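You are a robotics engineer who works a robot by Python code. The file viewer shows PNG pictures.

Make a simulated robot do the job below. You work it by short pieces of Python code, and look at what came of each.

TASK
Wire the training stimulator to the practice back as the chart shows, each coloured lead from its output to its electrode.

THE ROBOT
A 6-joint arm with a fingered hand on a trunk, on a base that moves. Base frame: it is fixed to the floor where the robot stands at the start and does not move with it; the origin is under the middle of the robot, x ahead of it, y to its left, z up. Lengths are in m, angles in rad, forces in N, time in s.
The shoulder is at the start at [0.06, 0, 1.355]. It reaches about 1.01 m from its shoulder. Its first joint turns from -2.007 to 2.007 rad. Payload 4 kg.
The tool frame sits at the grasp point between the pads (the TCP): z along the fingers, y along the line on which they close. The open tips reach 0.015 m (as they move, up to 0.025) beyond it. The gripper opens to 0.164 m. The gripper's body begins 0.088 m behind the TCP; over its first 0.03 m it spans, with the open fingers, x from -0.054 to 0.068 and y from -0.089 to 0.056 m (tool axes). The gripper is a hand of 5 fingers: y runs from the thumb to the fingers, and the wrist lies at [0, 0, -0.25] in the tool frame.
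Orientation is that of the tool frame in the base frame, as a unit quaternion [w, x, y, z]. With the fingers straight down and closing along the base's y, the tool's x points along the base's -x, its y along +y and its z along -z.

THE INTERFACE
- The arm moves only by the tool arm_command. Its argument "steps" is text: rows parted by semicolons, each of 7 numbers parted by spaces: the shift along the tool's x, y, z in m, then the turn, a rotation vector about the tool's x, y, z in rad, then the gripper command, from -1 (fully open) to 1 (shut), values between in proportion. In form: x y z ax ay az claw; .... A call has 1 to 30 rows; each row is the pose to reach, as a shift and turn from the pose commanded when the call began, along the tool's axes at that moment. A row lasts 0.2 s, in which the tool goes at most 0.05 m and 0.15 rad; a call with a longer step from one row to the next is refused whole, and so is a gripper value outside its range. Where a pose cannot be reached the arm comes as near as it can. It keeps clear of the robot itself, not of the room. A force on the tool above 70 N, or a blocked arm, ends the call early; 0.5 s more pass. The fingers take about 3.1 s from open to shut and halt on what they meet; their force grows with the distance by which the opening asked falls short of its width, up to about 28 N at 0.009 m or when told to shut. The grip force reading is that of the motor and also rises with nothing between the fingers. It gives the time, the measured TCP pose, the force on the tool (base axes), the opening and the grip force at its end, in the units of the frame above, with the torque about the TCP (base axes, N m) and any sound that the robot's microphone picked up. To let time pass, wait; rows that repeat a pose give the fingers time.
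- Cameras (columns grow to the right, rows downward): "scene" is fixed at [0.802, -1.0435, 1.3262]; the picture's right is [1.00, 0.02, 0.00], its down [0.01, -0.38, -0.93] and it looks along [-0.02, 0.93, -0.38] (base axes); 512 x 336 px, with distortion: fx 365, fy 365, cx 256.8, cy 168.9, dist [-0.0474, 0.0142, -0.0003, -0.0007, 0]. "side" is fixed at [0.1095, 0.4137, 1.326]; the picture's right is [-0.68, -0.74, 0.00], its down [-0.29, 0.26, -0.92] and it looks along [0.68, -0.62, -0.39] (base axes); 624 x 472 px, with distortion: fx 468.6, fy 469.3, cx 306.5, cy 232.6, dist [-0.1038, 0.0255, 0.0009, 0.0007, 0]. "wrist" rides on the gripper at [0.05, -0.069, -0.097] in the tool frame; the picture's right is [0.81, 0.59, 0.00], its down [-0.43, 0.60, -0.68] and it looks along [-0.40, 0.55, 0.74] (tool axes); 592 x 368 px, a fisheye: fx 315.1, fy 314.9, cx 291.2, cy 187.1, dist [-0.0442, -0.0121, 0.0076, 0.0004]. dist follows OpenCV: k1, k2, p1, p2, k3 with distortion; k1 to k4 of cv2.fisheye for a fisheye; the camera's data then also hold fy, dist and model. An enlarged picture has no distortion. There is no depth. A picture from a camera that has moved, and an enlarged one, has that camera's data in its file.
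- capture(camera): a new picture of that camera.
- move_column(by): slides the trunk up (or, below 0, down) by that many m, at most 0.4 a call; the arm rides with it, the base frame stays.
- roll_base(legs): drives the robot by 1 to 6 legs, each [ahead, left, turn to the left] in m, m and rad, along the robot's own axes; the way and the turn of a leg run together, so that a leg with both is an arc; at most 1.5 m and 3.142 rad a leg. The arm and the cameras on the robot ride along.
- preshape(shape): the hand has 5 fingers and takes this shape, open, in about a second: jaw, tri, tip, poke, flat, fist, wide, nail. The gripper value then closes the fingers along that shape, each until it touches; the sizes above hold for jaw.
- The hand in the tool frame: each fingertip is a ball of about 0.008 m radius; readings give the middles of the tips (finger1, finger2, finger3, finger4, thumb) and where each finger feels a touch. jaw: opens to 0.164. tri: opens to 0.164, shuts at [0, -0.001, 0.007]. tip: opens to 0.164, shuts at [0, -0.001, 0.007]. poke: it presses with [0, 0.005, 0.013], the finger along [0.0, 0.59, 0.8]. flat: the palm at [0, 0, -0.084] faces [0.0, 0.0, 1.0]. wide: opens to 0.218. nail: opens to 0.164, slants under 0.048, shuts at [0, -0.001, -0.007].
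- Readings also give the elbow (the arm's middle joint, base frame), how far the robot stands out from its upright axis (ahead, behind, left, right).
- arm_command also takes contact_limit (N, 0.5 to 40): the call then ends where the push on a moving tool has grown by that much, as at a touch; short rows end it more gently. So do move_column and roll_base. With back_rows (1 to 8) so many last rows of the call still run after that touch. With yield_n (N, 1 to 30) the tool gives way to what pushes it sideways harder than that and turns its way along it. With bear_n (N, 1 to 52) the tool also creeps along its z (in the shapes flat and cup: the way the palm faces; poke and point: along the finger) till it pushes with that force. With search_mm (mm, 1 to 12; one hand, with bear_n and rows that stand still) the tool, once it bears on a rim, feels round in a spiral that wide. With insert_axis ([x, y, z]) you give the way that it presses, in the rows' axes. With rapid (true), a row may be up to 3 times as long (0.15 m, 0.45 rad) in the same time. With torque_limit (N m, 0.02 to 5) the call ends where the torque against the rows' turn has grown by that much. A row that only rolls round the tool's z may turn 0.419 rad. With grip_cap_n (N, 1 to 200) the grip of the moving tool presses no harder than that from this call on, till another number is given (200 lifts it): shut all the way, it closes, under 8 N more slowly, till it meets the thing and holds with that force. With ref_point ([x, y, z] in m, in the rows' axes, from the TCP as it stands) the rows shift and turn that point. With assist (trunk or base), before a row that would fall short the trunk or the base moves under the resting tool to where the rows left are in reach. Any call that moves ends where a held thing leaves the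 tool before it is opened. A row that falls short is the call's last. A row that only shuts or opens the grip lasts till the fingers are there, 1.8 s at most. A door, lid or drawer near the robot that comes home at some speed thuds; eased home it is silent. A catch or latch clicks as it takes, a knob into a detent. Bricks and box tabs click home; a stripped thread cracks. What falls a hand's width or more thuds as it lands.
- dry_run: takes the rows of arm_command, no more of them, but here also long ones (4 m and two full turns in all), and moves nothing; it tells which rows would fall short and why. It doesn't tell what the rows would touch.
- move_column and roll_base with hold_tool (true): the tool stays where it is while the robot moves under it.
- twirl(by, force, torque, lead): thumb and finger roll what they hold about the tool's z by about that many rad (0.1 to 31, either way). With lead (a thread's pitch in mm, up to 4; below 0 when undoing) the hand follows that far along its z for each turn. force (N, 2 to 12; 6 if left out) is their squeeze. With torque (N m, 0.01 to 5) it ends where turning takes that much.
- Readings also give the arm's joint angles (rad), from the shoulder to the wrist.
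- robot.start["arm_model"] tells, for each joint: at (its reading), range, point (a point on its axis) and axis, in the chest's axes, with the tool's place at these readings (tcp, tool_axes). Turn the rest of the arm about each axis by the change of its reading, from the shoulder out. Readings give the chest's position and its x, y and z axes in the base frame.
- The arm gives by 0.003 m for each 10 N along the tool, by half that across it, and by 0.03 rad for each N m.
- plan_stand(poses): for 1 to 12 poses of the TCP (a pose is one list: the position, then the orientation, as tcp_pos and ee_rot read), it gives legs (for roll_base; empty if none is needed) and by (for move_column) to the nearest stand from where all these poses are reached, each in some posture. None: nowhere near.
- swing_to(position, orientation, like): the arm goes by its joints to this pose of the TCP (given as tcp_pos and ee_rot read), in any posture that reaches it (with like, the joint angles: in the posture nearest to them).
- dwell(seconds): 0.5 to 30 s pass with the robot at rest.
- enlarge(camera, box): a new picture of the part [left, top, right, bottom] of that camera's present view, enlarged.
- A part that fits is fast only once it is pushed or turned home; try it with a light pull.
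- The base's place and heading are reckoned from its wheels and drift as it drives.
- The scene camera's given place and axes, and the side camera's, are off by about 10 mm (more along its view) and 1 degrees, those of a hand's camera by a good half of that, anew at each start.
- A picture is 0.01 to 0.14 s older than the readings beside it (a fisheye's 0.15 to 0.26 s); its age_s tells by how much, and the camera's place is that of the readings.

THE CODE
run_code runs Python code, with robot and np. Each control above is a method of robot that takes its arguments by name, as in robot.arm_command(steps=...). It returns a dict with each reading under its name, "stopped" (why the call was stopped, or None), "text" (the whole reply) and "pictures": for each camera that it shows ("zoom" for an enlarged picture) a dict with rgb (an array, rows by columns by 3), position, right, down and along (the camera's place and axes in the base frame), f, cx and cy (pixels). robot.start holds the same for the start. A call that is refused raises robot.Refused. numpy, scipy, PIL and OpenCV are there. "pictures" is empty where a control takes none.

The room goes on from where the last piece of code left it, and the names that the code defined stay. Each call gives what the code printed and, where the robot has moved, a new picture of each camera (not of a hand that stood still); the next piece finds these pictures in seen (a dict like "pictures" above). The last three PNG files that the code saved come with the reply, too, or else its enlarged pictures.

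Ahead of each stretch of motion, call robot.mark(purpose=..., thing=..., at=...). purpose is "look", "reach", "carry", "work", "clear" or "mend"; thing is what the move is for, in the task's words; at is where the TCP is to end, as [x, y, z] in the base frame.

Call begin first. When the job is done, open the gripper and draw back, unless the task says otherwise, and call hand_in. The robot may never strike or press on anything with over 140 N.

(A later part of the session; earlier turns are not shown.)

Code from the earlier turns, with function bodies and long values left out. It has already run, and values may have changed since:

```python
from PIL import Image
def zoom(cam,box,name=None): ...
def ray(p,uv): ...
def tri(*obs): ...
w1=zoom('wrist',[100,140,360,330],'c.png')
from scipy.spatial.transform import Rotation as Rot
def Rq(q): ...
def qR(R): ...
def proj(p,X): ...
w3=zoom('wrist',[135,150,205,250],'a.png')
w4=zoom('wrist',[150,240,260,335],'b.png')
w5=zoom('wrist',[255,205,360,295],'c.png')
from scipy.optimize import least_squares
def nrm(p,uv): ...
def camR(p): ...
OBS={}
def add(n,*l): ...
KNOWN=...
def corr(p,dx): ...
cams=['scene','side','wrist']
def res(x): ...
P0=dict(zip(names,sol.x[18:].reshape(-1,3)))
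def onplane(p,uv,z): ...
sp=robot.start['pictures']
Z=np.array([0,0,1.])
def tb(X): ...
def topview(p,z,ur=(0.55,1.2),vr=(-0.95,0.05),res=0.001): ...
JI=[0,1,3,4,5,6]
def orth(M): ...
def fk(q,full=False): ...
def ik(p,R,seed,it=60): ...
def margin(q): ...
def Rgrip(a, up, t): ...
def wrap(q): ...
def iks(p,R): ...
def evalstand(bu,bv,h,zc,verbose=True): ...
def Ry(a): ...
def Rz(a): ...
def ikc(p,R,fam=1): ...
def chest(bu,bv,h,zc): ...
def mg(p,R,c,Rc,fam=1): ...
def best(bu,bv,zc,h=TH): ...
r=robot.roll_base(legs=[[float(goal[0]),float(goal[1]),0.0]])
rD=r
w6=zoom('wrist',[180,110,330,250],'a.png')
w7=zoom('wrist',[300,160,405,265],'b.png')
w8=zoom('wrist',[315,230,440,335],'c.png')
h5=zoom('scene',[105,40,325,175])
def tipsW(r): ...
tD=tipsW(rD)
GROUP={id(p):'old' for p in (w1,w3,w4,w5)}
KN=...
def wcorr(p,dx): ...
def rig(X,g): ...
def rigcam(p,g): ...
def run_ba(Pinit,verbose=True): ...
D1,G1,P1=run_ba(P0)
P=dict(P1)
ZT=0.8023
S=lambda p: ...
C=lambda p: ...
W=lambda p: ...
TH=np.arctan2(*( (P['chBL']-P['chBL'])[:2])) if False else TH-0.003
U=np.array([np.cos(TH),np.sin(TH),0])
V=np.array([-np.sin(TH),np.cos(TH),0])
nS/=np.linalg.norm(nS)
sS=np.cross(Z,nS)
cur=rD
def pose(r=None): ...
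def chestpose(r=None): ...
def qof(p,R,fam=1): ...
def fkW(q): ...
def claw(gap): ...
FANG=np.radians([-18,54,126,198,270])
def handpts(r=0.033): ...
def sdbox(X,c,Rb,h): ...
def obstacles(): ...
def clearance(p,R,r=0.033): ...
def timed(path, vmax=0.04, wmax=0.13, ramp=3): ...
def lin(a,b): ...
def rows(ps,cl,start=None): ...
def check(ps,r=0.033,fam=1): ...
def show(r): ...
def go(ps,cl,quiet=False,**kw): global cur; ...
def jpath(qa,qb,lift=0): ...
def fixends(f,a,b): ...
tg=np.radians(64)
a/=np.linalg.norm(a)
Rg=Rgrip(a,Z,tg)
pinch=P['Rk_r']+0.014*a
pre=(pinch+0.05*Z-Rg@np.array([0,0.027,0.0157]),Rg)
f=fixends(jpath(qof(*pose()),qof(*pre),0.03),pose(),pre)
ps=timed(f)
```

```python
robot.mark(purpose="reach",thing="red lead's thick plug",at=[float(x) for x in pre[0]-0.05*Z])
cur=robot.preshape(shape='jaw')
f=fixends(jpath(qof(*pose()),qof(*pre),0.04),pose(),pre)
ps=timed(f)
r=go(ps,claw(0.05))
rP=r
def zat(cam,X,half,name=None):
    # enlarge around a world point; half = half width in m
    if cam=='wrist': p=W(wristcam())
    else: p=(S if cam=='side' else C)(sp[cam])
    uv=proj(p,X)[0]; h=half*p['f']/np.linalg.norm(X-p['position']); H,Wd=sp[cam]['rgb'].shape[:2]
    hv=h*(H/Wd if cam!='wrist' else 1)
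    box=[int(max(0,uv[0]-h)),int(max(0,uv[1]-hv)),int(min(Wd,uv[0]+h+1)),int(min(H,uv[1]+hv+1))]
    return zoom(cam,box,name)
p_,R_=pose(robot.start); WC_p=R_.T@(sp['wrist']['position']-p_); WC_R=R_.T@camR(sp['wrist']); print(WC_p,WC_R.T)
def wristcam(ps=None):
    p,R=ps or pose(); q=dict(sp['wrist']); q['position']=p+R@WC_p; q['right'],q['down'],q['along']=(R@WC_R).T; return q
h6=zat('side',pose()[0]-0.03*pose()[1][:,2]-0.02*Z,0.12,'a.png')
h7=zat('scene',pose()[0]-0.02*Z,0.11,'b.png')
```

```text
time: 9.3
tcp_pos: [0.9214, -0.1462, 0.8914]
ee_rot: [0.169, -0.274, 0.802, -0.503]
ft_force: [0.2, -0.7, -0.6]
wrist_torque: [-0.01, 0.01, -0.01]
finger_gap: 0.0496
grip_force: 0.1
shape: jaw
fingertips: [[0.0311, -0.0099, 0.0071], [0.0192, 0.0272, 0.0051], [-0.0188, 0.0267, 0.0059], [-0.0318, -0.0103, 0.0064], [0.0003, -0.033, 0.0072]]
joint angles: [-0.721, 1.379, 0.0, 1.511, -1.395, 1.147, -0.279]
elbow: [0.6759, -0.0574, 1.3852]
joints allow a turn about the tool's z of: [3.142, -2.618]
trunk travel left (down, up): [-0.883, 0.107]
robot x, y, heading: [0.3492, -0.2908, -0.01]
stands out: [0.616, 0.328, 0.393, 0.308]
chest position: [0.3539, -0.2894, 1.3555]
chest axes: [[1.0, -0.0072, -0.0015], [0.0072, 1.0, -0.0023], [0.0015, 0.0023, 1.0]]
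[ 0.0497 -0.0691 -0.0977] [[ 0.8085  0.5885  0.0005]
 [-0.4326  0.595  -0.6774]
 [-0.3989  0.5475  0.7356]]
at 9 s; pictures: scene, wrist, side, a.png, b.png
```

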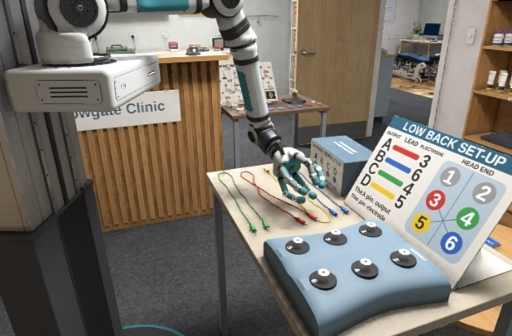

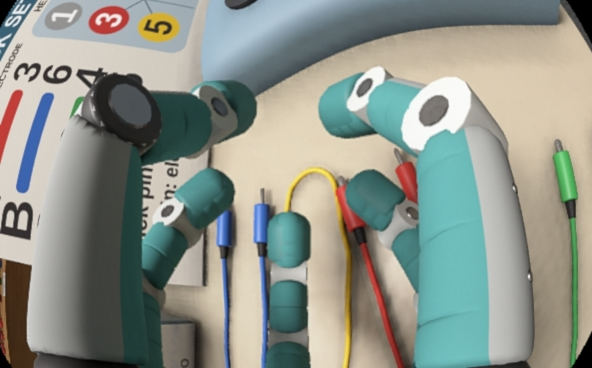

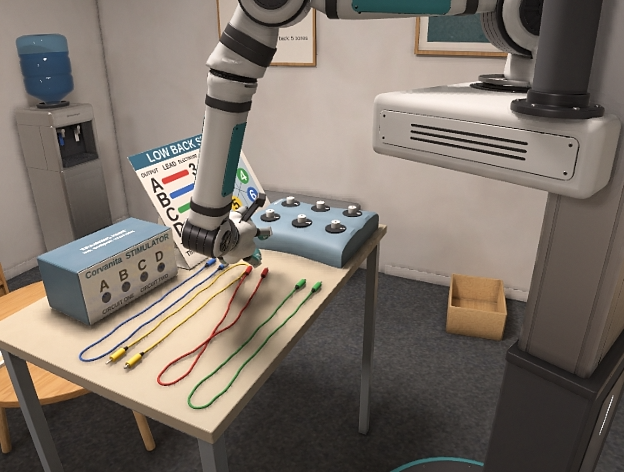

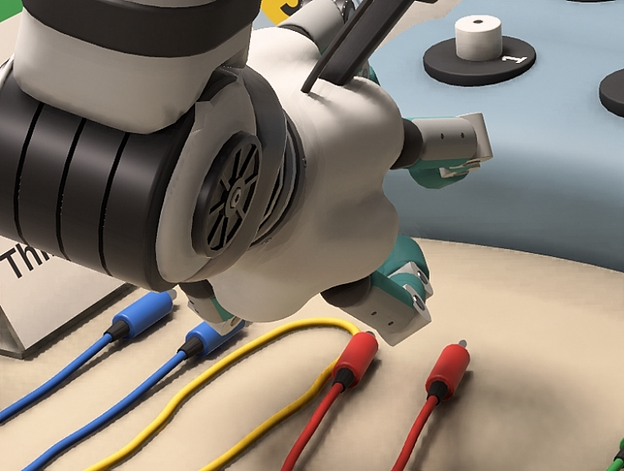

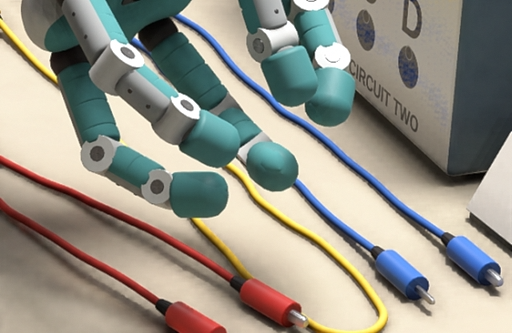

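```python
p_,R_=pose()
def totool(X,ps=None):
    p,R=ps or pose(); return R.T@(np.array(X)-p)
def onfingerplane(cam,uv,ang,off):
    o,d=ray(cam,uv); o=totool(o); d=pose()[1].T@d
    e=np.array([np.cos(ang),np.sin(ang),0]); n=np.array([-np.sin(ang),np.cos(ang),0])
    off=np.sign(o@n)*off
    s=(off-o@n)/(d@n); X=o+s*d; return np.array([X@e,X[2]])
wp=seen['wrist']
for nm,uv,ang in(('f1 PIP',(437,110),-18),('f1 DIP',(368,88),-18),('th PIP',(128,108),270),('th DIP',(218,103),270),('f4 DIP',(166,211),198),('f2 DIP',(411,213),54)):
    print(nm,[onfingerplane(W(wp),uv,np.radians(ang),o) for o in(0.008,0.010,0.012)])
for nm,uv in(('PIP',(97,153)),('DIP',(157,187))):
    print('f2 scene',nm,[onfingerplane(C(h7),uv,np.radians(54),o) for o in(0.008,0.010,0.012)])
print('tips scene',proj(C(h7),tipsW(cur))); print('tips wrist',proj(W(wp),tipsW(cur))); print('tips side',proj(S(h6),tipsW(cur)))
print('plug wrist',proj(W(wp),np.array([P['Rk_t'],P['Rk_r'],P['Gn_t'],P['Gn_r'],P['Bn_t']])))
w9=zoom('wrist',[250,130,430,290],'a.png')
h8=zat('scene',pose()[0]-0.03*pose()[1][:,2]-0.01*Z,0.13,'b.png')
```

```text
f1 PIP [array([ 0.0583, -0.0327]), array([ 0.0585, -0.0354]), array([ 0.0588, -0.0381])]
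f1 DIP [array([ 0.0459, -0.0015]), array([ 0.0467, -0.0058]), array([ 0.0476, -0.0101])]
th PIP [array([ 0.0636, -0.04  ]), array([ 0.0636, -0.0425]), array([ 0.0636, -0.0449])]
th DIP [array([ 0.0466, -0.0134]), array([ 0.0476, -0.0173]), array([ 0.0485, -0.0211])]
f4 DIP [array([ 0.0528, -0.0041]), array([ 0.0506, -0.0065]), array([ 0.0483, -0.009 ])]
f2 DIP [array([ 0.044 , -0.0068]), array([ 0.0419, -0.0092]), array([ 0.0398, -0.0115])]
f2 scene PIP [array([ 0.063 , -0.0413]), array([ 0.0625, -0.0403]), array([ 0.062 , -0.0394])]
f2 scene DIP [array([ 0.0511, -0.009 ]), array([ 0.0506, -0.0081]), array([ 0.0502, -0.0072])]
tips scene [[223.5153 141.033 ]
 [212.048  185.7237]
 [276.1833 163.3992]
 [328.1605 102.2301]
 [295.4088  87.1119]]
tips wrist [[354.3596 118.4591]
 [372.6869 200.3828]
 [297.0934 233.2285]
 [219.8507 196.6651]
 [241.0098 115.9824]]
tips side [[413.6658 171.218 ]
 [377.4582 262.9493]
 [285.8766 256.3072]
 [260.9104 162.1136]
 [342.4499 109.5044]]
plug wrist [[349.4421 171.6771]
 [373.8246 237.5867]
 [602.3899 116.3564]
 [624.1053 194.9888]
 [269.5111 183.9178]]
at 9 s; pictures: a.png, b.png
```

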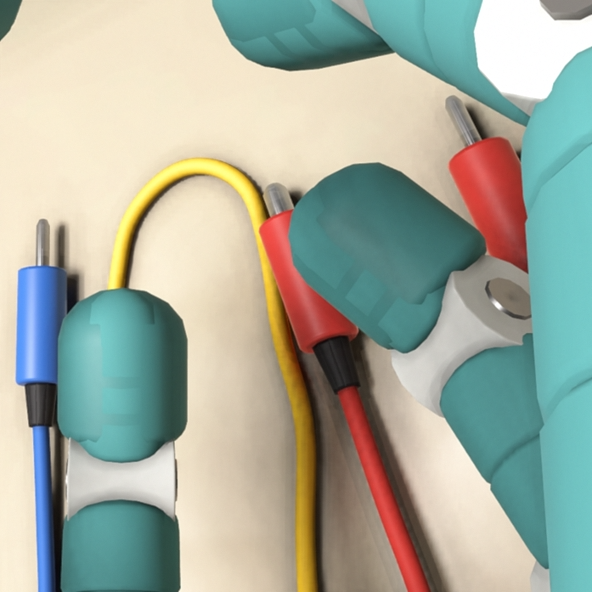

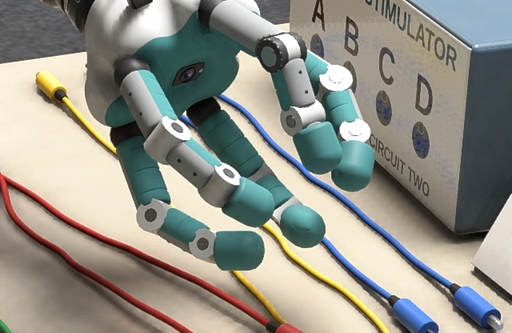

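```python
print(w9['f'],proj(W(w9),tipsW(cur)),proj(W(w9),np.array([P['Rk_t'],P['Rk_r'],P['Rn_t'],P['Bn_t'],P['Bn_r']])))
w10=zoom('wrist',[170,60,410,300],'a.png')
w11=zoom('wrist',[500,120,592,240],'b.png')
w12=zoom('wrist',[190,150,290,270],'c.png')
print(w10['f'],proj(W(w10),tipsW(cur)),proj(W(w11),np.array([P['Gk_t'],P['Gk_r']])),proj(W(w12),np.array([P['Bk_r'],P['Bn_t'],P['Bn_r'],P['chBL']])))
```

```text
929.9 [[320.1562   6.0738]
 [374.2412 256.0782]
 [144.8371 353.1519]
 [-87.5252 244.6177]
 [-25.2643  -0.5152]] [[301.5981 169.6154]
 [380.2786 370.4775]
 [484.4839  78.2294]
 [ 63.1759 206.3858]
 [ 63.3764 411.6806]]
683.0 [[440.7505 161.6587]
 [480.4753 345.2838]
 [311.9808 416.5833]
 [141.3135 336.8663]
 [187.0434 156.8192]] [[352.7597 147.7003]
 [466.3912 413.3262]] [[259.3545 503.8539]
 [449.3592 165.1101]
 [449.6741 487.6341]
 [139.3701 651.6448]]
at 9 s; pictures: a.png, b.png, c.png
```

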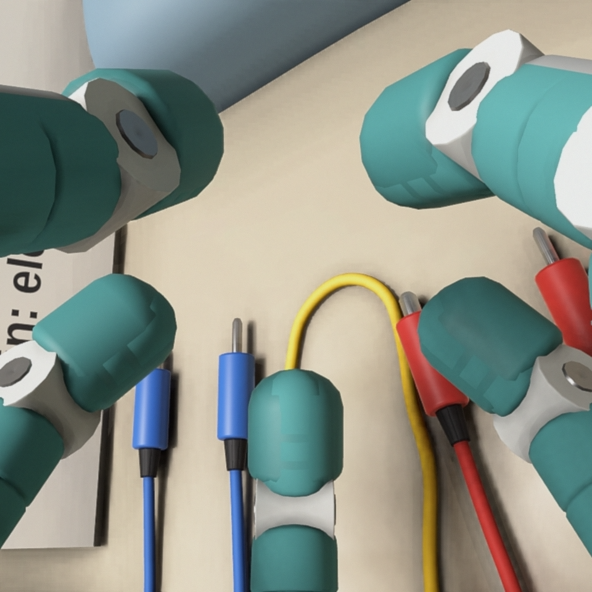

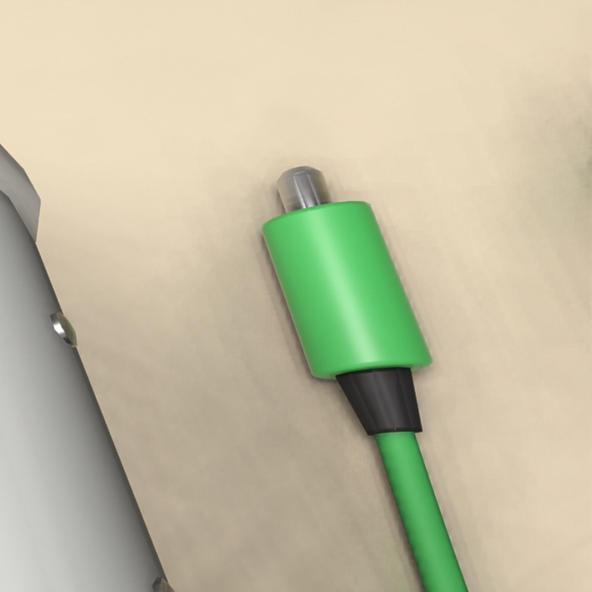

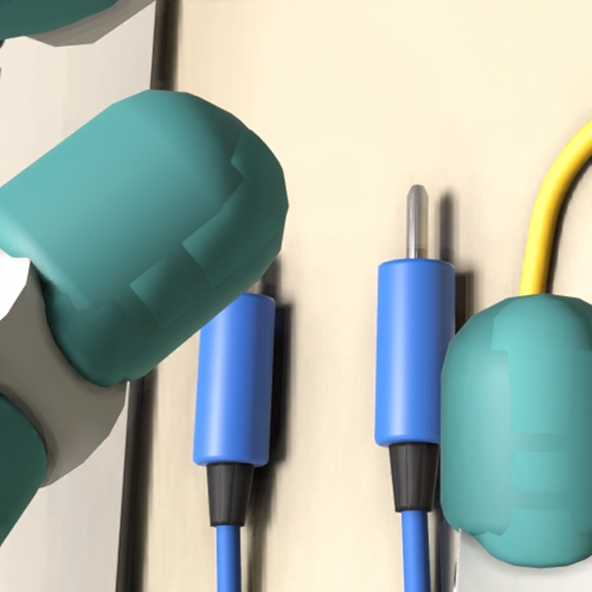

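```python
for n,uv in {'Rk_t':(275,186),'Rk_r':(348,387),'Rn_t':(452,98)}.items(): add(n,('wrist',w9,uv))
for n,uv in {'Bn_t':(418,186),'Bn_r':(414,511),'Bk_r':(228,525)}.items(): add(n,('wrist',w12,uv))
for n,uv in {'Gk_t':(299,178),'Gk_r':(395,428)}.items(): add(n,('wrist',w11,uv))
add('chBL',('wrist',w10,(100,545)))
GROUP.update({id(p):'P' for p in (w9,w10,w11,w12)})
tP=tipsW(rP)
KN+=[('scene',h8,(244,250),tP[1],'P'),('scene',h8,(304,227),tP[2],'P'),('scene',h8,(257,207),tP[0],'P'),('scene',h8,(352,171),tP[3],'P'),('scene',h8,(322,153),tP[4],'P')]
KW=[(w10,uv,tP[i]) for i,uv in enumerate([(420,152),(468,327),(296,412),(128,322),(165,140)])]
def run_ba(Pinit,verbose=True):
    names=list(OBS); groups=sorted(set(GROUP.values())|{k[4] for k in KN}); ng=len(groups)
    def unpack(x):
        D={c:x[6*i:6*i+6] for i,c in enumerate(cams)}; G={g:x[18+6*i:24+6*i] for i,g in enumerate(groups)}
        return D,G,dict(zip(names,x[18+6*ng:].reshape(-1,3)))
    def camof(cam,p,D,G):
        if cam!='wrist': return corr(p,D[cam])
        g=GROUP[id(p)]; q=wcorr(p,D['wrist'])
        return rigcam(q,G[g]) if g=='old' else corr(q,G[g])
    bypic={}
    for n in names:
        for cam,p,uv in OBS[n]: bypic.setdefault(id(p),(cam,p,[],[])); bypic[id(p)][2].append(n); bypic[id(p)][3].append(uv)
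    def res(x):
        D,G,P=unpack(x); out=[]
        for cam,p,ns,uvs in bypic.values():
            X=np.array([P[n] for n in ns]); sg=np.maximum(max(1.2,p['f']/1300),0.0004*p['f']/np.linalg.norm(X-p['position'],axis=1))
            out+=list(((proj(camof(cam,p,D,G),X)-np.array(uvs))/sg[:,None]).ravel())
        for cam,p,uv,X,g in KN:
            XX=rig(X,G[g]) if g=='old' else X+G[g][:3]
            out+=list((proj(corr(p,D[cam]),XX)[0]-uv)/2.5)
        for p,uv,X in KW: out+=list((proj(wcorr(p,D['wrist']),X)[0]-uv)/5)
        for c in cams:
            s=0.8 if c=='wrist' else 1.3
            out+=list(D[c][:3]/(0.008*s))+list(D[c][3:]/(0.012*s))
        for g in groups:
            out+=list(G[g]/(np.array([.01,.01,.001,.002,.002,.015]) if g=='old' else np.array([.0007]*3+[.003]*3)))
        zs=np.array([P[n][2] for n in names if n[-2:] in('_t','_r')]); out+=list((zs-zs.mean())/0.0004)
        zs=np.array([P['hole'+k][2] for k in 'ABCD']); out+=list((zs-zs.mean())/0.0003)
        return np.array(out)
    x0=np.concatenate([np.zeros(18+6*ng)]+[Pinit[n] if n in Pinit else tri(*[(p,uv) for _,p,uv in OBS[n]])[0] for n in names])
    sol=least_squares(res,x0,loss='soft_l1',f_scale=1.5)
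    D,G,P=unpack(sol.x)
    if verbose:
        print('cost',sol.cost,len(sol.fun)); print(D); print(G)
        for n in names:
            e=[np.round(proj(camof(cam,p,D,G),P[n])[0]-uv,1).tolist() for cam,p,uv in OBS[n]]
            if np.abs(e).max()>3: print(n,e)
        print([np.round(proj(corr(p,D[cam]),rig(X,G[g]) if g=='old' else X+G[g][:3])[0]-uv,1).tolist() for cam,p,uv,X,g in KN])
        print([np.round(proj(wcorr(p,D['wrist']),X)[0]-uv,1).tolist() for p,uv,X in KW])
    return D,G,P
D1,G1,P2=run_ba(P1)
for n in ['E3','E6','holeA','holeD','Rk_t','Rk_r','Gn_r','Bk_r','Yn_r','tabC']: print(n,P2[n],P2[n]-P1[n])
```

```text
cost 62.669283591473686 404
{'scene': array([ 0.0022, -0.0088,  0.0043, -0.0087,  0.0066,  0.0064]), 'side': array([ 0.0132, -0.0064, -0.0101,  0.012 , -0.0048, -0.0059]), 'wrist': array([ 0.0026, -0.0008,  0.011 ,  0.0135, -0.0079, -0.0045])}
{'D': array([ 0.0003,  0.0002, -0.0001, -0.0012, -0.0009, -0.0005]), 'P': array([-0.0004, -0.0001,  0.0002,  0.0008,  0.0021, -0.0011]), 'old': array([ 0.0035,  0.0005, -0.0002, -0.001 , -0.0001, -0.0051])}
stBL [[0.3, -1.2], [0.9, 3.9], [-0.9, 1.5]]
Gk_t [[-1.2, -1.4], [-3.2, 2.8], [1.5, -0.6], [0.6, 0.5], [-0.5, -1.7]]
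[[2.0, -0.2], [0.0, 1.2], [-3.6, 1.0], [0.0, -1.2], [-5.0, -0.5], [-0.5, -0.1], [4.7, 0.0], [-0.7, 1.5], [1.0, 1.5], [-0.6, 2.2], [-0.1, 1.9], [0.9, -2.3], [3.8, -6.3], [-0.6, -2.7], [0.7, -2.1], [-3.5, 0.2], [-2.0, 5.1]]
[[-0.0, -4.0], [-4.6, 4.9], [2.7, -7.7], [0.5, 2.3], [5.2, 3.7]]
E3 [ 0.9585 -0.3476  0.8831] [ 0.0018  0.0045 -0.0023]
E6 [ 0.9109 -0.4892  0.884 ] [ 0.0012  0.0033 -0.0023]
holeA [0.9742 0.1654 0.8535] [ 0.0027  0.0086 -0.0028]
holeD [1.0179 0.0226 0.8534] [ 0.0028  0.0074 -0.0028]
Rk_t [ 0.9446 -0.1692  0.8065] [ 0.0018  0.0057 -0.003 ]
Rk_r [ 0.9167 -0.1325  0.8065] [ 0.0018  0.0064 -0.0031]
Gn_r [ 0.7566 -0.1903  0.8065] [ 0.0002  0.0063 -0.003 ]
Bk_r [ 1.021  -0.0884  0.8064] [ 0.0029  0.0067 -0.0031]
Yn_r [0.8434 0.1849 0.8066] [ 0.0016  0.0091 -0.0031]
tabC [0.5772 0.1763 0.7995] [-0.0007  0.0098 -0.0028]
at 9 s; pictures: none, as the robot has not moved
```

```python
P=dict(P2); ZT=0.7995
nS=np.cross(P['stTL']-P['stTR'],Z);nS/=np.linalg.norm(nS); sS=np.cross(Z,nS)
def handpts(r=0.033):
    pip=0.061+(r-0.033)*0.5; dip=0.048+(r-0.033)*0.9; out=[]
    for a in FANG:
        e=np.array([np.cos(a),np.sin(a),0])
        for rr,z_,rad in((0.046,-0.082,0.011),((0.046+pip)/2,-0.06,0.011),(pip,-0.039,0.011),(dip,-0.009,0.009),(r,0.006,0.008)):
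            out.append(np.r_[e*rr+np.array([0,0,z_]),rad])
    for a in np.linspace(0,2*np.pi,16,endpoint=False):
        for z_,rr in((-0.09,0.054),(-0.115,0.054),(-0.16,0.04),(-0.25,0.055)): out.append([rr*np.cos(a),rr*np.sin(a),z_,0.002])
    out.append([0.055,-0.076,-0.11,0.025])
    return np.array(out)
tg=np.radians(55)
a=P['Rk_t']-P['Rk_r'];a[2]=0;a/=np.linalg.norm(a)
Rg=Rgrip(a,Z,tg); pinch=P['Rk_r']+0.015*a
MID=np.array([0.0002,0.027,0.0058])   # middle of fingers 2 and 3 at the approach opening
tgt=(pinch-0.0025*a+0.015*Z-Rg@MID,Rg)
ps=timed(lin(pose(),tgt),vmax=0.02,wmax=0.08,ramp=2); check(ps)
r=go(ps,claw(0.05))
wa=zoom('wrist',[250,130,430,290],'a.png')
hs=zat('scene',pinch,0.06,'b.png')
hd=zat('side',pinch,0.07,'c.png')
print(proj(W(wa),np.array([P['Rk_t'],P['Rk_r']])),proj(W(wa),tipsW(cur)[1:3]),proj(C(hs),tipsW(cur)[1:3]),proj(C(hs),np.array([P['Rk_t'],P['Rk_r']])))
```

```text
rows 5 min margin [1.2395 1.2887 1.0641 1.4697 0.2839 2.6876] min|j5| 0.98 max dq [0.02   0.011  0.0145 0.0019 0.0547 0.0117]
{'table': 0.0118, 'stim': 0.0928, 'chart': 0.0959, 'back': 0.08} end q [-0.6614  1.4165  1.4619 -1.3869  0.9839 -0.3144]
time: 10.8
tcp_pos: [0.9301, -0.1526, 0.846]
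ee_rot: [0.15, -0.284, 0.841, -0.436]
ft_force: [-0.1, -0.3, -0.4]
wrist_torque: [-0.02, 0.0, -0.01]
finger_gap: 0.0496
grip_force: 0.0
shape: jaw
fingertips: [[0.0311, -0.0099, 0.0071], [0.0192, 0.0272, 0.0051], [-0.0188, 0.0267, 0.0059], [-0.0318, -0.0103, 0.0064], [0.0003, -0.033, 0.0072]]
joint angles: [-0.656, 1.408, 0.0, 1.48, -1.405, 0.977, -0.297]
elbow: [0.6948, -0.0776, 1.3723]
joints allow a turn about the tool's z of: [3.316, -2.618]
trunk travel left (down, up): [-0.883, 0.107]
robot x, y, heading: [0.3492, -0.2908, -0.01]
stands out: [0.627, 0.328, 0.37, 0.308]
chest position: [0.3541, -0.2895, 1.3555]
chest axes: [[1.0, -0.0073, -0.0016], [0.0073, 1.0, -0.0022], [0.0016, 0.0022, 1.0]]
[[187.0475 131.945 ]
 [288.9352 387.3635]] [[349.9295 252.1861]
 [126.6761 349.0238]] [[189.6682 134.6076]
 [308.655   89.213 ]] [[348.4142 218.4592]
 [214.7578 139.5266]]
at 11 s; pictures: scene, wrist, side, a.png, b.png, c.png
```

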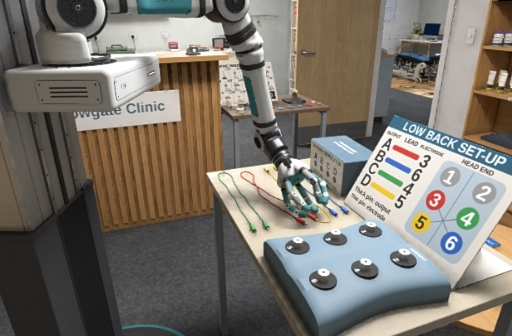

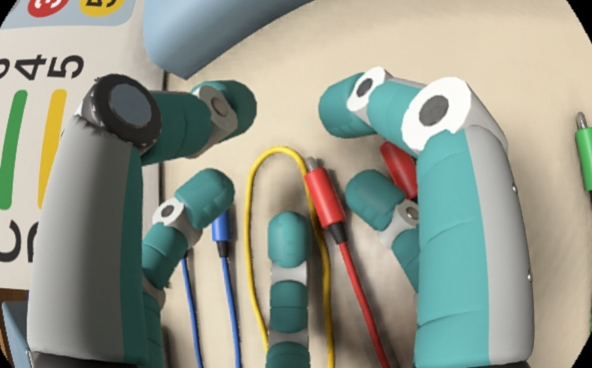

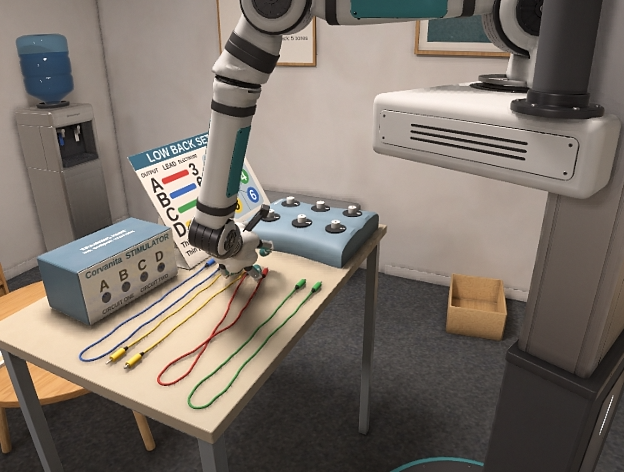

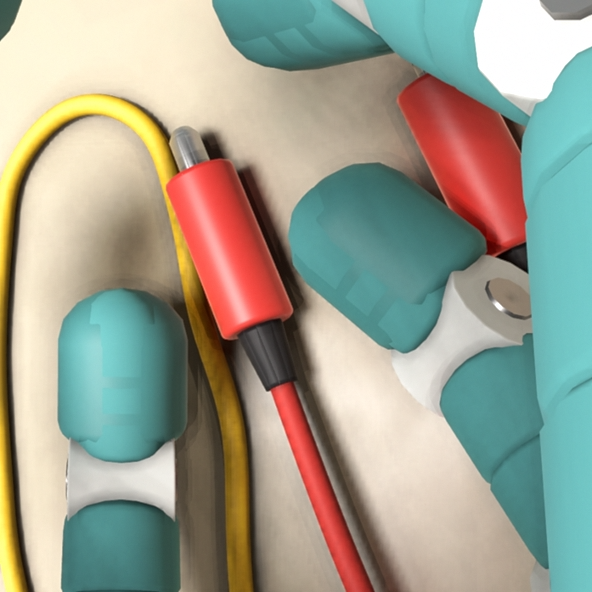

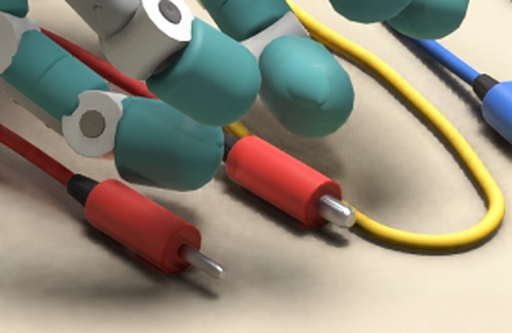

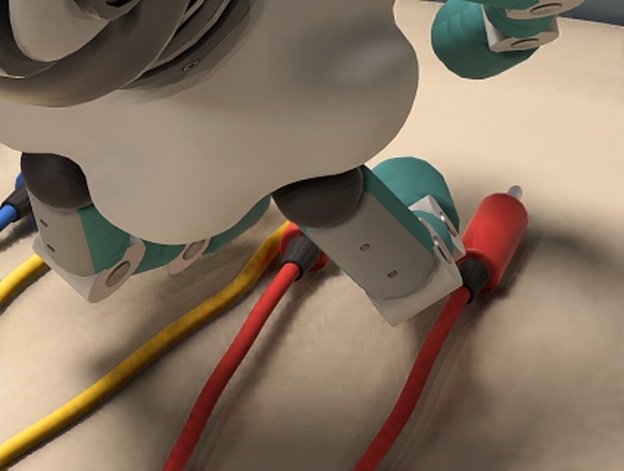

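```python
p_,R_=pose()
ps=[(p_-Z*d,R_) for d in (0.004,0.008,0.010,0.0115,0.013,0.0145,0.016,0.0175)]
r=go(ps,claw(0.05),contact_limit=2.5)
print('tips height',tipsW(cur)[:,2]-ZT)
wa=zoom('wrist',[250,130,430,290],'a.png')
hs=zat('scene',pinch,0.06,'b.png')
hd=zat('side',pinch,0.07,'c.png')
```

```text
time: 12.4
tcp_pos: [0.9303, -0.1517, 0.8355]
ee_rot: [0.15, -0.284, 0.841, -0.435]
ft_force: [0.0, 0.1, 0.4]
wrist_torque: [0.04, 0.03, 0.0]
finger_gap: 0.0494
grip_force: 0.1
shape: jaw
fingertips: [[0.0311, -0.0099, 0.0071], [0.0196, 0.0259, 0.0078], [-0.0191, 0.0272, 0.0052], [-0.0318, -0.0103, 0.0064], [0.0003, -0.033, 0.0072]]
touch: [-, [0.029, 0.0459, -0.0032], -, -, -]
joint angles: [-0.658, 1.436, 0.0, 1.45, -1.401, 0.976, -0.3]
elbow: [0.6938, -0.079, 1.3636]
joints allow a turn about the tool's z of: [3.316, -2.618]
trunk travel left (down, up): [-0.883, 0.107]
robot x, y, heading: [0.3492, -0.2908, -0.01]
stands out: [0.627, 0.328, 0.371, 0.308]
chest position: [0.354, -0.2895, 1.3555]
chest axes: [[1.0, -0.0073, -0.0015], [0.0073, 1.0, -0.0022], [0.0015, 0.0022, 1.0]]
stopped in row 6: the force on the tool changed by as much as was asked; the commanded pose now lies on the row's line, as far along as the tool got
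tips height [0.0398 0.0102 0.0109 0.0409 0.0588]
at 12 s; pictures: scene, wrist, side, a.png, b.png, c.png
```

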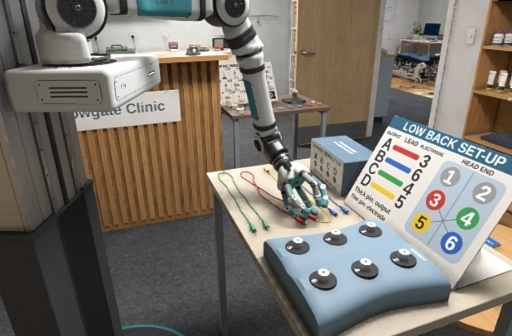

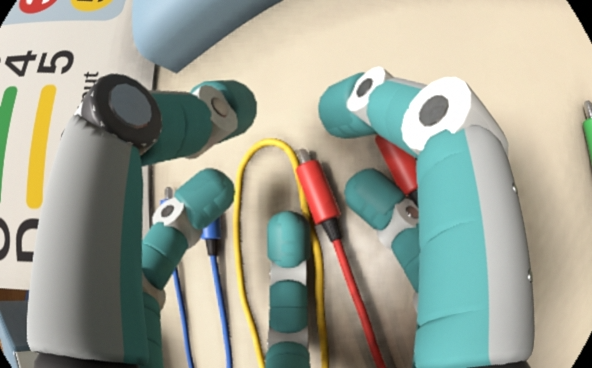

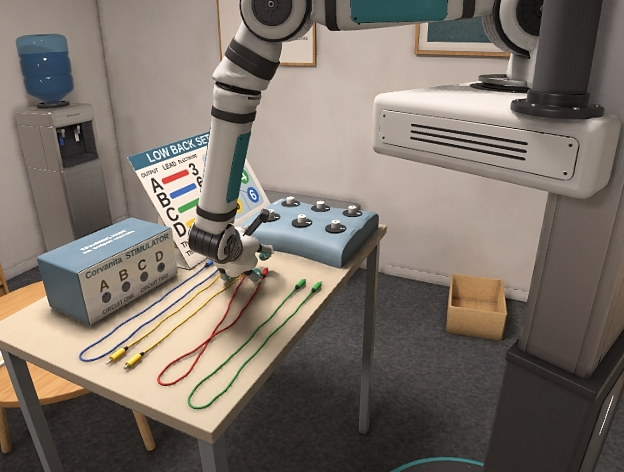

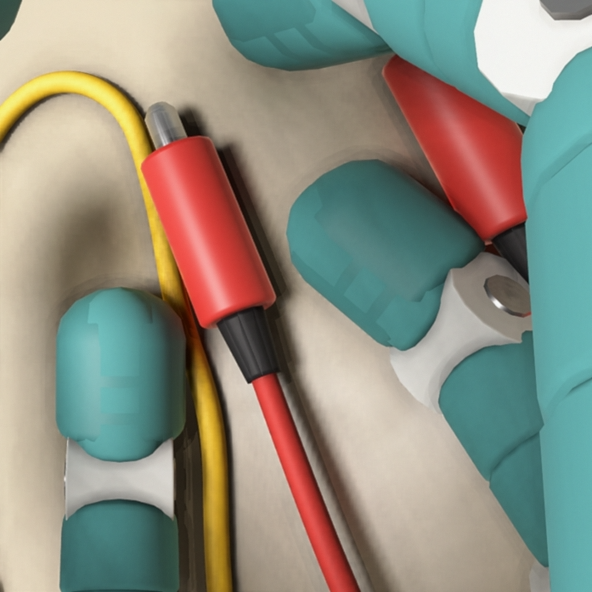

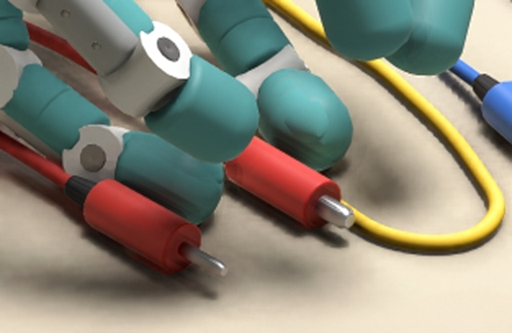

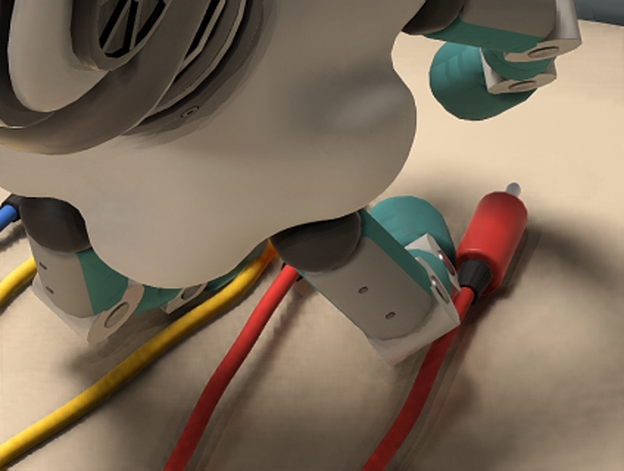

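```python
p_,R_=pose()
ps=[(p_-Z*d,R_) for d in (0.0014,0.0028,0.0035)]
r=go(ps,[claw(0.045),claw(0.040),claw(0.036)],grip_cap_n=14)
print('tips height',tipsW(cur)[:,2]-ZT)
wa=zoom('wrist',[250,130,430,290],'a.png')
hs=zat('scene',pinch,0.06,'b.png')
```

```text
time: 13.7
tcp_pos: [0.9291, -0.1522, 0.8329]
ee_rot: [0.15, -0.284, 0.841, -0.436]
ft_force: [0.6, 0.1, 0.1]
wrist_torque: [0.0, -0.01, -0.02]
finger_gap: 0.0352
grip_force: 0.1
shape: jaw
fingertips: [[0.0239, -0.0075, 0.0069], [0.0157, 0.0201, 0.0065], [-0.0144, 0.0211, 0.0063], [-0.0239, -0.008, 0.007], [0.0004, -0.026, 0.0056]]
joint angles: [-0.66, 1.449, 0.0, 1.44, -1.401, 0.977, -0.298]
elbow: [0.6903, -0.0763, 1.3585]
joints allow a turn about the tool's z of: [3.316, -2.618]
trunk travel left (down, up): [-0.883, 0.107]
robot x, y, heading: [0.3492, -0.2908, -0.01]
stands out: [0.621, 0.328, 0.372, 0.308]
chest position: [0.3541, -0.2896, 1.3555]
chest axes: [[1.0, -0.0073, -0.0016], [0.0073, 1.0, -0.0022], [0.0016, 0.0022, 1.0]]
tips height [0.0355 0.0131 0.0126 0.036  0.0514]
at 14 s; pictures: scene, wrist, side, a.png, b.png
```

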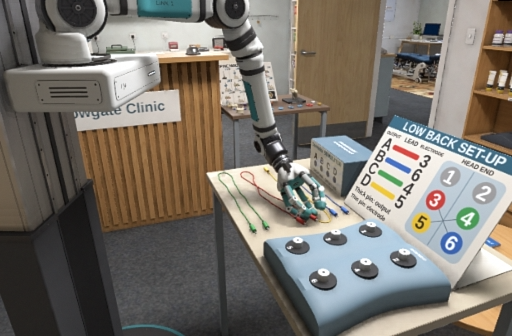

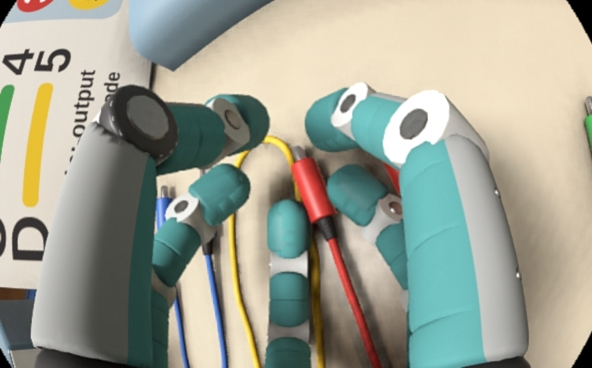

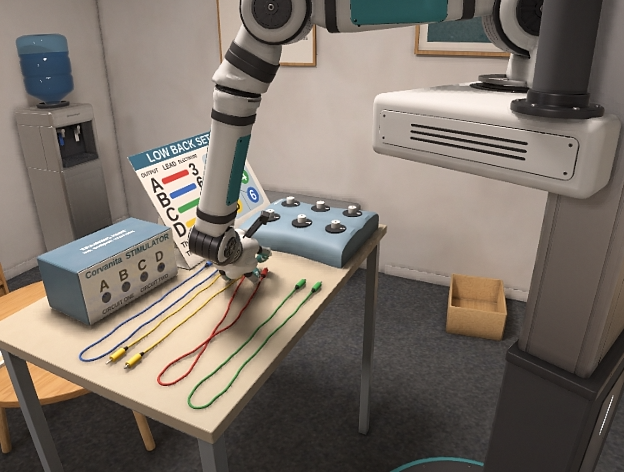

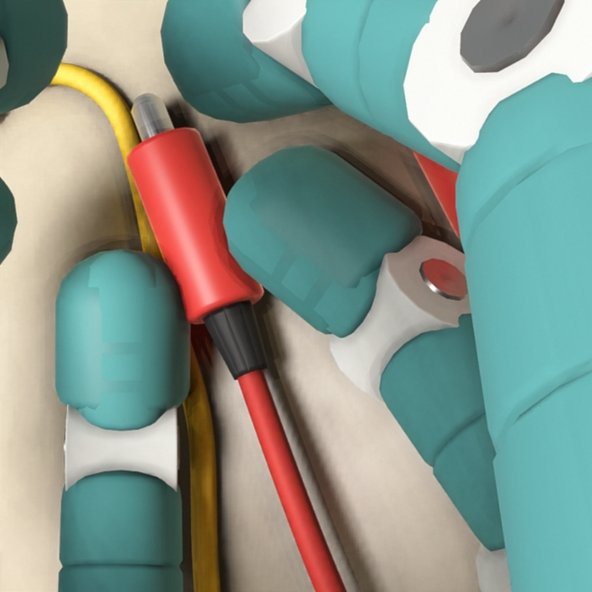

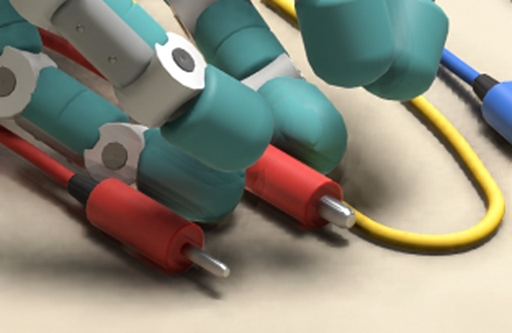

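```python
zc=ZT+0.007
Xt=onplane(W(wa),(145,97),zc); Xr=onplane(W(wa),(249,372),zc); print(Xt,Xr,np.linalg.norm(Xt-Xr),P['Rk_t'],P['Rk_r'])
m=tipsW(cur)[1:3].mean(0); print('along from relief end',(m-Xr)@a,'lateral',(m-Xr)@np.cross(Z,a))
back=max(0,(m-Xr)@a-0.015)
p_,R_=pose()
ps=[(p_-Z*d-a*back*min(1,d/0.002),R_) for d in (0.001,0.002,0.003,0.004)]
r=go(ps,claw(0.036),contact_limit=2.5)
print('tips height',tipsW(cur)[:,2]-ZT)
```

```text
[ 0.945  -0.1707  0.8065] [ 0.9177 -0.1339  0.8065] 0.04578275049683727 [ 0.9446 -0.1692  0.8065] [ 0.9167 -0.1325  0.8065]
along from relief end 0.014853773023976074 lateral -0.0025297180832250547
time: 15.1
tcp_pos: [0.9295, -0.1522, 0.8324]
ee_rot: [0.149, -0.284, 0.841, -0.435]
ft_force: [0.0, 0.1, 0.4]
wrist_torque: [0.02, -0.01, -0.02]
finger_gap: 0.0363
grip_force: 0.0
shape: jaw
fingertips: [[0.0239, -0.0075, 0.0069], [0.015, 0.0202, 0.0058], [-0.0151, 0.0204, 0.006], [-0.0239, -0.008, 0.007], [0.0001, -0.0257, 0.0063]]
touch: [-, [0.0246, 0.0405, -0.0032], -, -, -]
joint angles: [-0.658, 1.449, 0.0, 1.436, -1.401, 0.977, -0.3]
elbow: [0.695, -0.0782, 1.3567]
joints allow a turn about the tool's z of: [3.316, -2.618]
trunk travel left (down, up): [-0.883, 0.107]
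robot x, y, heading: [0.3492, -0.2908, -0.01]
stands out: [0.622, 0.328, 0.371, 0.308]
chest position: [0.354, -0.2896, 1.3555]
chest axes: [[1.0, -0.0073, -0.0016], [0.0073, 1.0, -0.0022], [0.0016, 0.0022, 1.0]]
stopped in row 4: the force on the tool changed by as much as was asked; the commanded pose now lies on the row's line, as far along as the tool got
tips height [0.035  0.013  0.0128 0.0355 0.0503]
at 15 s; pictures: scene, wrist, side
```

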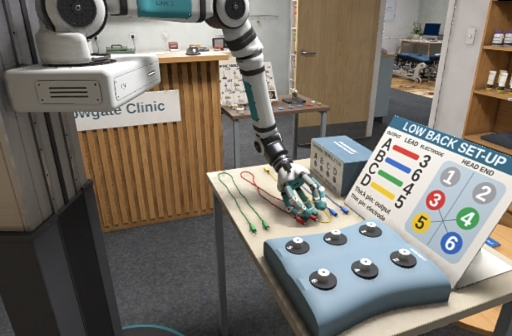

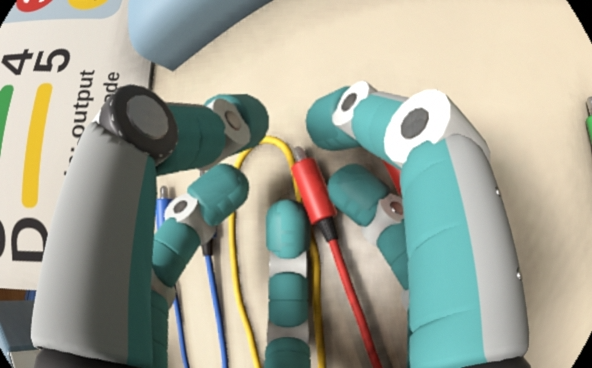

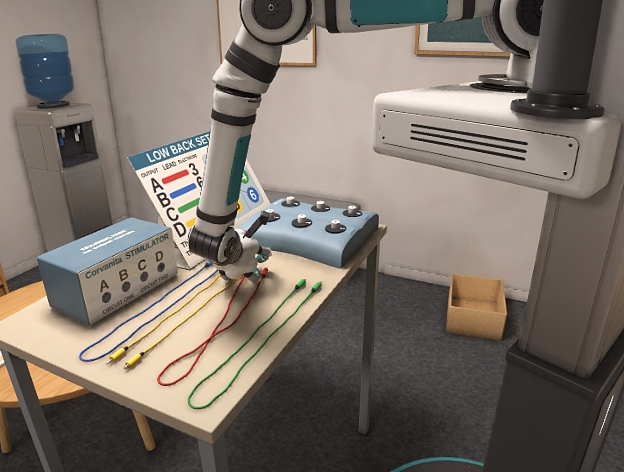

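```python
PIN=np.array([0.0,0.0203,0.006])
p_,R_=pose(); m=p_+R_@PIN
tg=np.radians(48); Rg=Rgrip(a,Z,tg)
m2=m+0.001*np.cross(Z,a); m2[2]=ZT+0.0092
def about(pt,m0,R0,m1,R1):
    f=lin((m0,R0),(m1,R1))
    return lambda s:(f(s)[0]-f(s)[1]@pt,f(s)[1])
f=about(PIN,m,R_,m2,Rg)
ps=[f(s) for s in (0.3,0.7,1.0)]
r=go(ps,claw(0.036),contact_limit=4,quiet=True)
print(r['stopped'],r['ft_force'],r.get('touch'),'tips height',tipsW(cur)[:,2]-ZT)
r=go([pose()],1.0,grip_cap_n=14)
print('tips height',tipsW(cur)[:,2]-ZT)
wa=zoom('wrist',[250,90,430,250],'a.png')
hs=zat('scene',pinch,0.06,'b.png')
```

```text
None [0.0, 0.1, 3.2] [None, [0.0256, 0.0411, -0.0026], None, None, None] tips height [0.0302 0.0097 0.0106 0.0307 0.0442]
time: 18.2
tcp_pos: [0.9334, -0.1529, 0.8271]
ee_rot: [0.131, -0.29, 0.865, -0.387]
ft_force: [-1.1, 0.3, 1.4]
mean force: [-0.26, 0.33, 1.53]
wrist_torque: [0.02, 0.03, -0.04]
finger_gap: 0.0
grip_force: 14.1
shape: jaw
fingertips: [[0.0059, -0.0024, 0.0103], [0.0088, 0.008, 0.0099], [-0.0091, 0.0089, 0.0097], [-0.0068, -0.0035, 0.0099], [0.0, -0.0116, 0.0077]]
joint angles: [-0.618, 1.4, 0.0, 1.478, -1.384, 0.859, -0.342]
elbow: [0.7009, -0.0907, 1.3777]
joints allow a turn about the tool's z of: [3.316, -2.618]
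trunk travel left (down, up): [-0.883, 0.107]
robot x, y, heading: [0.3492, -0.2908, -0.01]
stands out: [0.602, 0.328, 0.355, 0.308]
chest position: [0.3541, -0.2896, 1.3555]
chest axes: [[1.0, -0.0073, -0.0016], [0.0073, 1.0, -0.0021], [0.0016, 0.0021, 1.0]]
tips height [0.0225 0.015  0.0145 0.0236 0.0311]
at 18 s; pictures: scene, wrist, side, a.png, b.png
```

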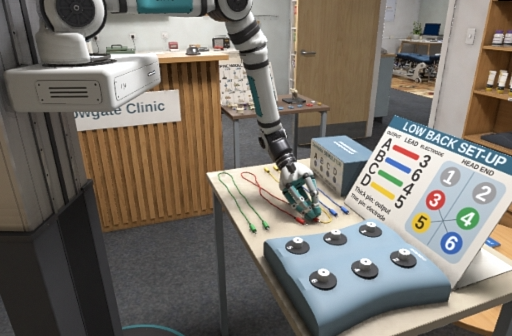

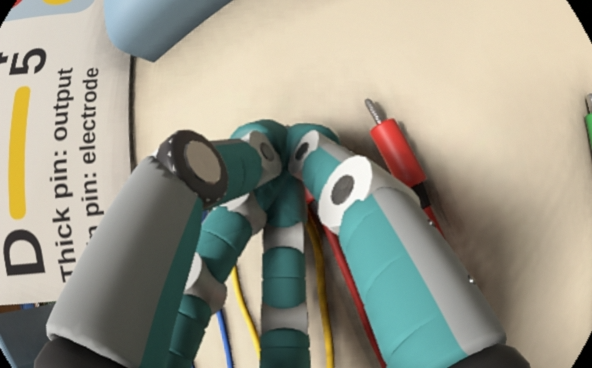

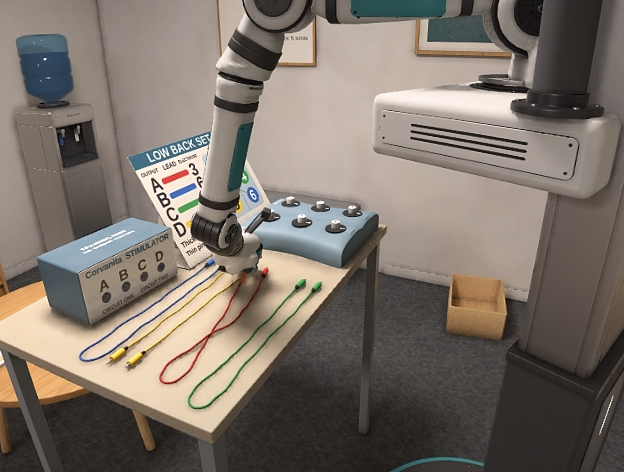

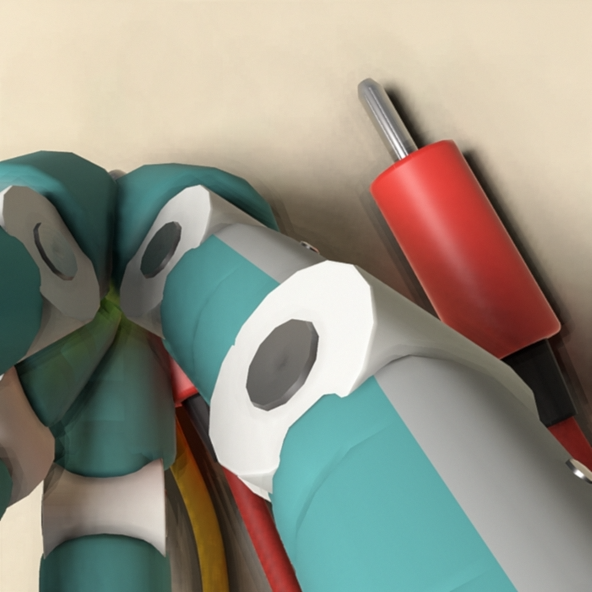

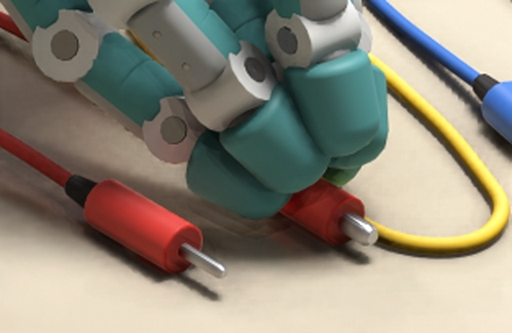

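```python
print(cur.keys()); print(cur.get('touch'))
hs=zat('scene',pinch+0.01*a,0.035,'a.png')
hd=zat('side',pinch,0.05,'b.png')
wa=zoom('wrist',[270,160,360,250],'c.png')
print(hs['f'],proj(C(hs),tipsW(cur)),proj(C(hs),np.array([Xt,Xr])))
```

```text
dict_keys(['stopped', 'text', 'time', 'tcp_pos', 'ee_rot', 'ft_force', 'mean force', 'wrist_torque', 'finger_gap', 'grip_force', 'shape', 'fingertips', 'joint angles', 'elbow', "joints allow a turn about the tool's z of", 'trunk travel left (down, up)', 'robot x, y, heading', 'stands out', 'chest position', 'chest axes', 'pictures'])
None
5603.8 [[282.25   121.1282]
 [240.6551 145.7874]
 [309.3269 117.4248]
 [335.342   96.0502]
 [324.9744  79.0661]] [[341.5822 215.7431]
 [169.6562 112.6076]]
at 18 s; pictures: a.png, b.png, c.png
```

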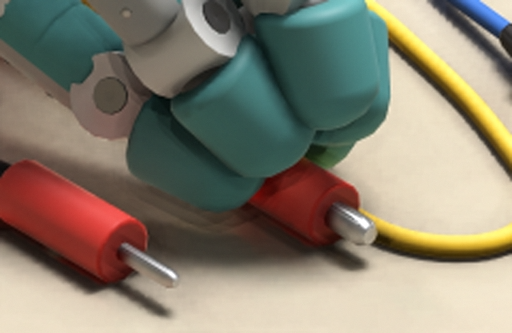

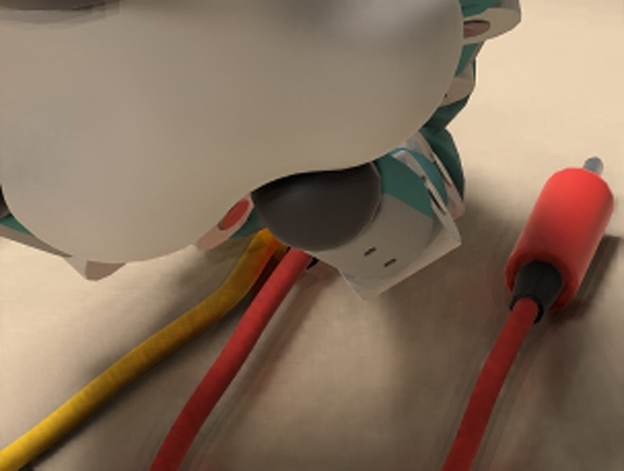

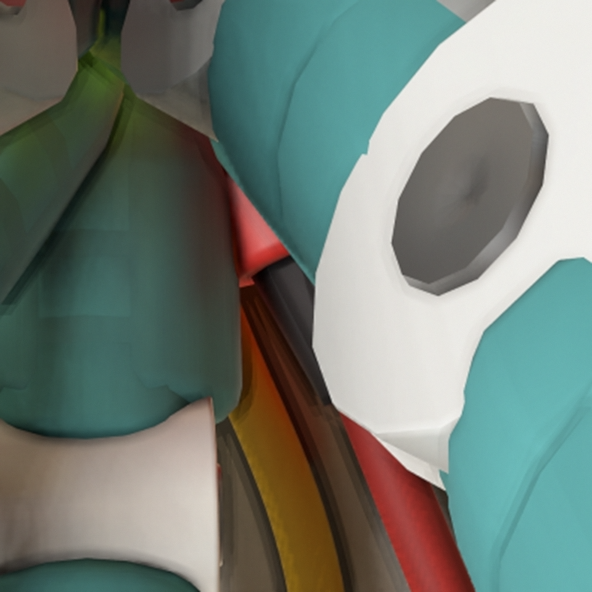

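```python
robot.mark(purpose="carry",thing="red lead's thick plug",at=[0.95,0.15,0.87])
p_,R_=pose()
r=go([(p_+Z*d,R_) for d in (0.004,0.011,0.02)],1.0)
hs=zat('scene',pinch+0.01*a+0.01*Z,0.045,'a.png')
hd=zat('side',pinch+0.01*Z,0.06,'b.png')
```

```text
time: 19.2
tcp_pos: [0.9328, -0.1537, 0.8472]
ee_rot: [0.132, -0.291, 0.866, -0.386]
ft_force: [0.0, -0.8, -0.3]
wrist_torque: [-0.03, 0.01, -0.02]
finger_gap: 0.0
grip_force: 14.1
shape: jaw
fingertips: [[0.0057, -0.0009, 0.0098], [0.01, 0.0077, 0.0096], [-0.0091, 0.0089, 0.0097], [-0.0065, -0.0021, 0.0102], [0.0001, -0.0102, 0.0076]]
joint angles: [-0.616, 1.346, 0.0, 1.531, -1.382, 0.859, -0.346]
elbow: [0.7007, -0.0896, 1.3938]
joints allow a turn about the tool's z of: [3.316, -2.618]
trunk travel left (down, up): [-0.883, 0.107]
robot x, y, heading: [0.3492, -0.2908, -0.01]
stands out: [0.602, 0.328, 0.354, 0.308]
chest position: [0.354, -0.2898, 1.3555]
chest axes: [[1.0, -0.0073, -0.0016], [0.0073, 1.0, -0.002], [0.0016, 0.002, 1.0]]
at 19 s; pictures: scene, wrist, side, a.png, b.png
```

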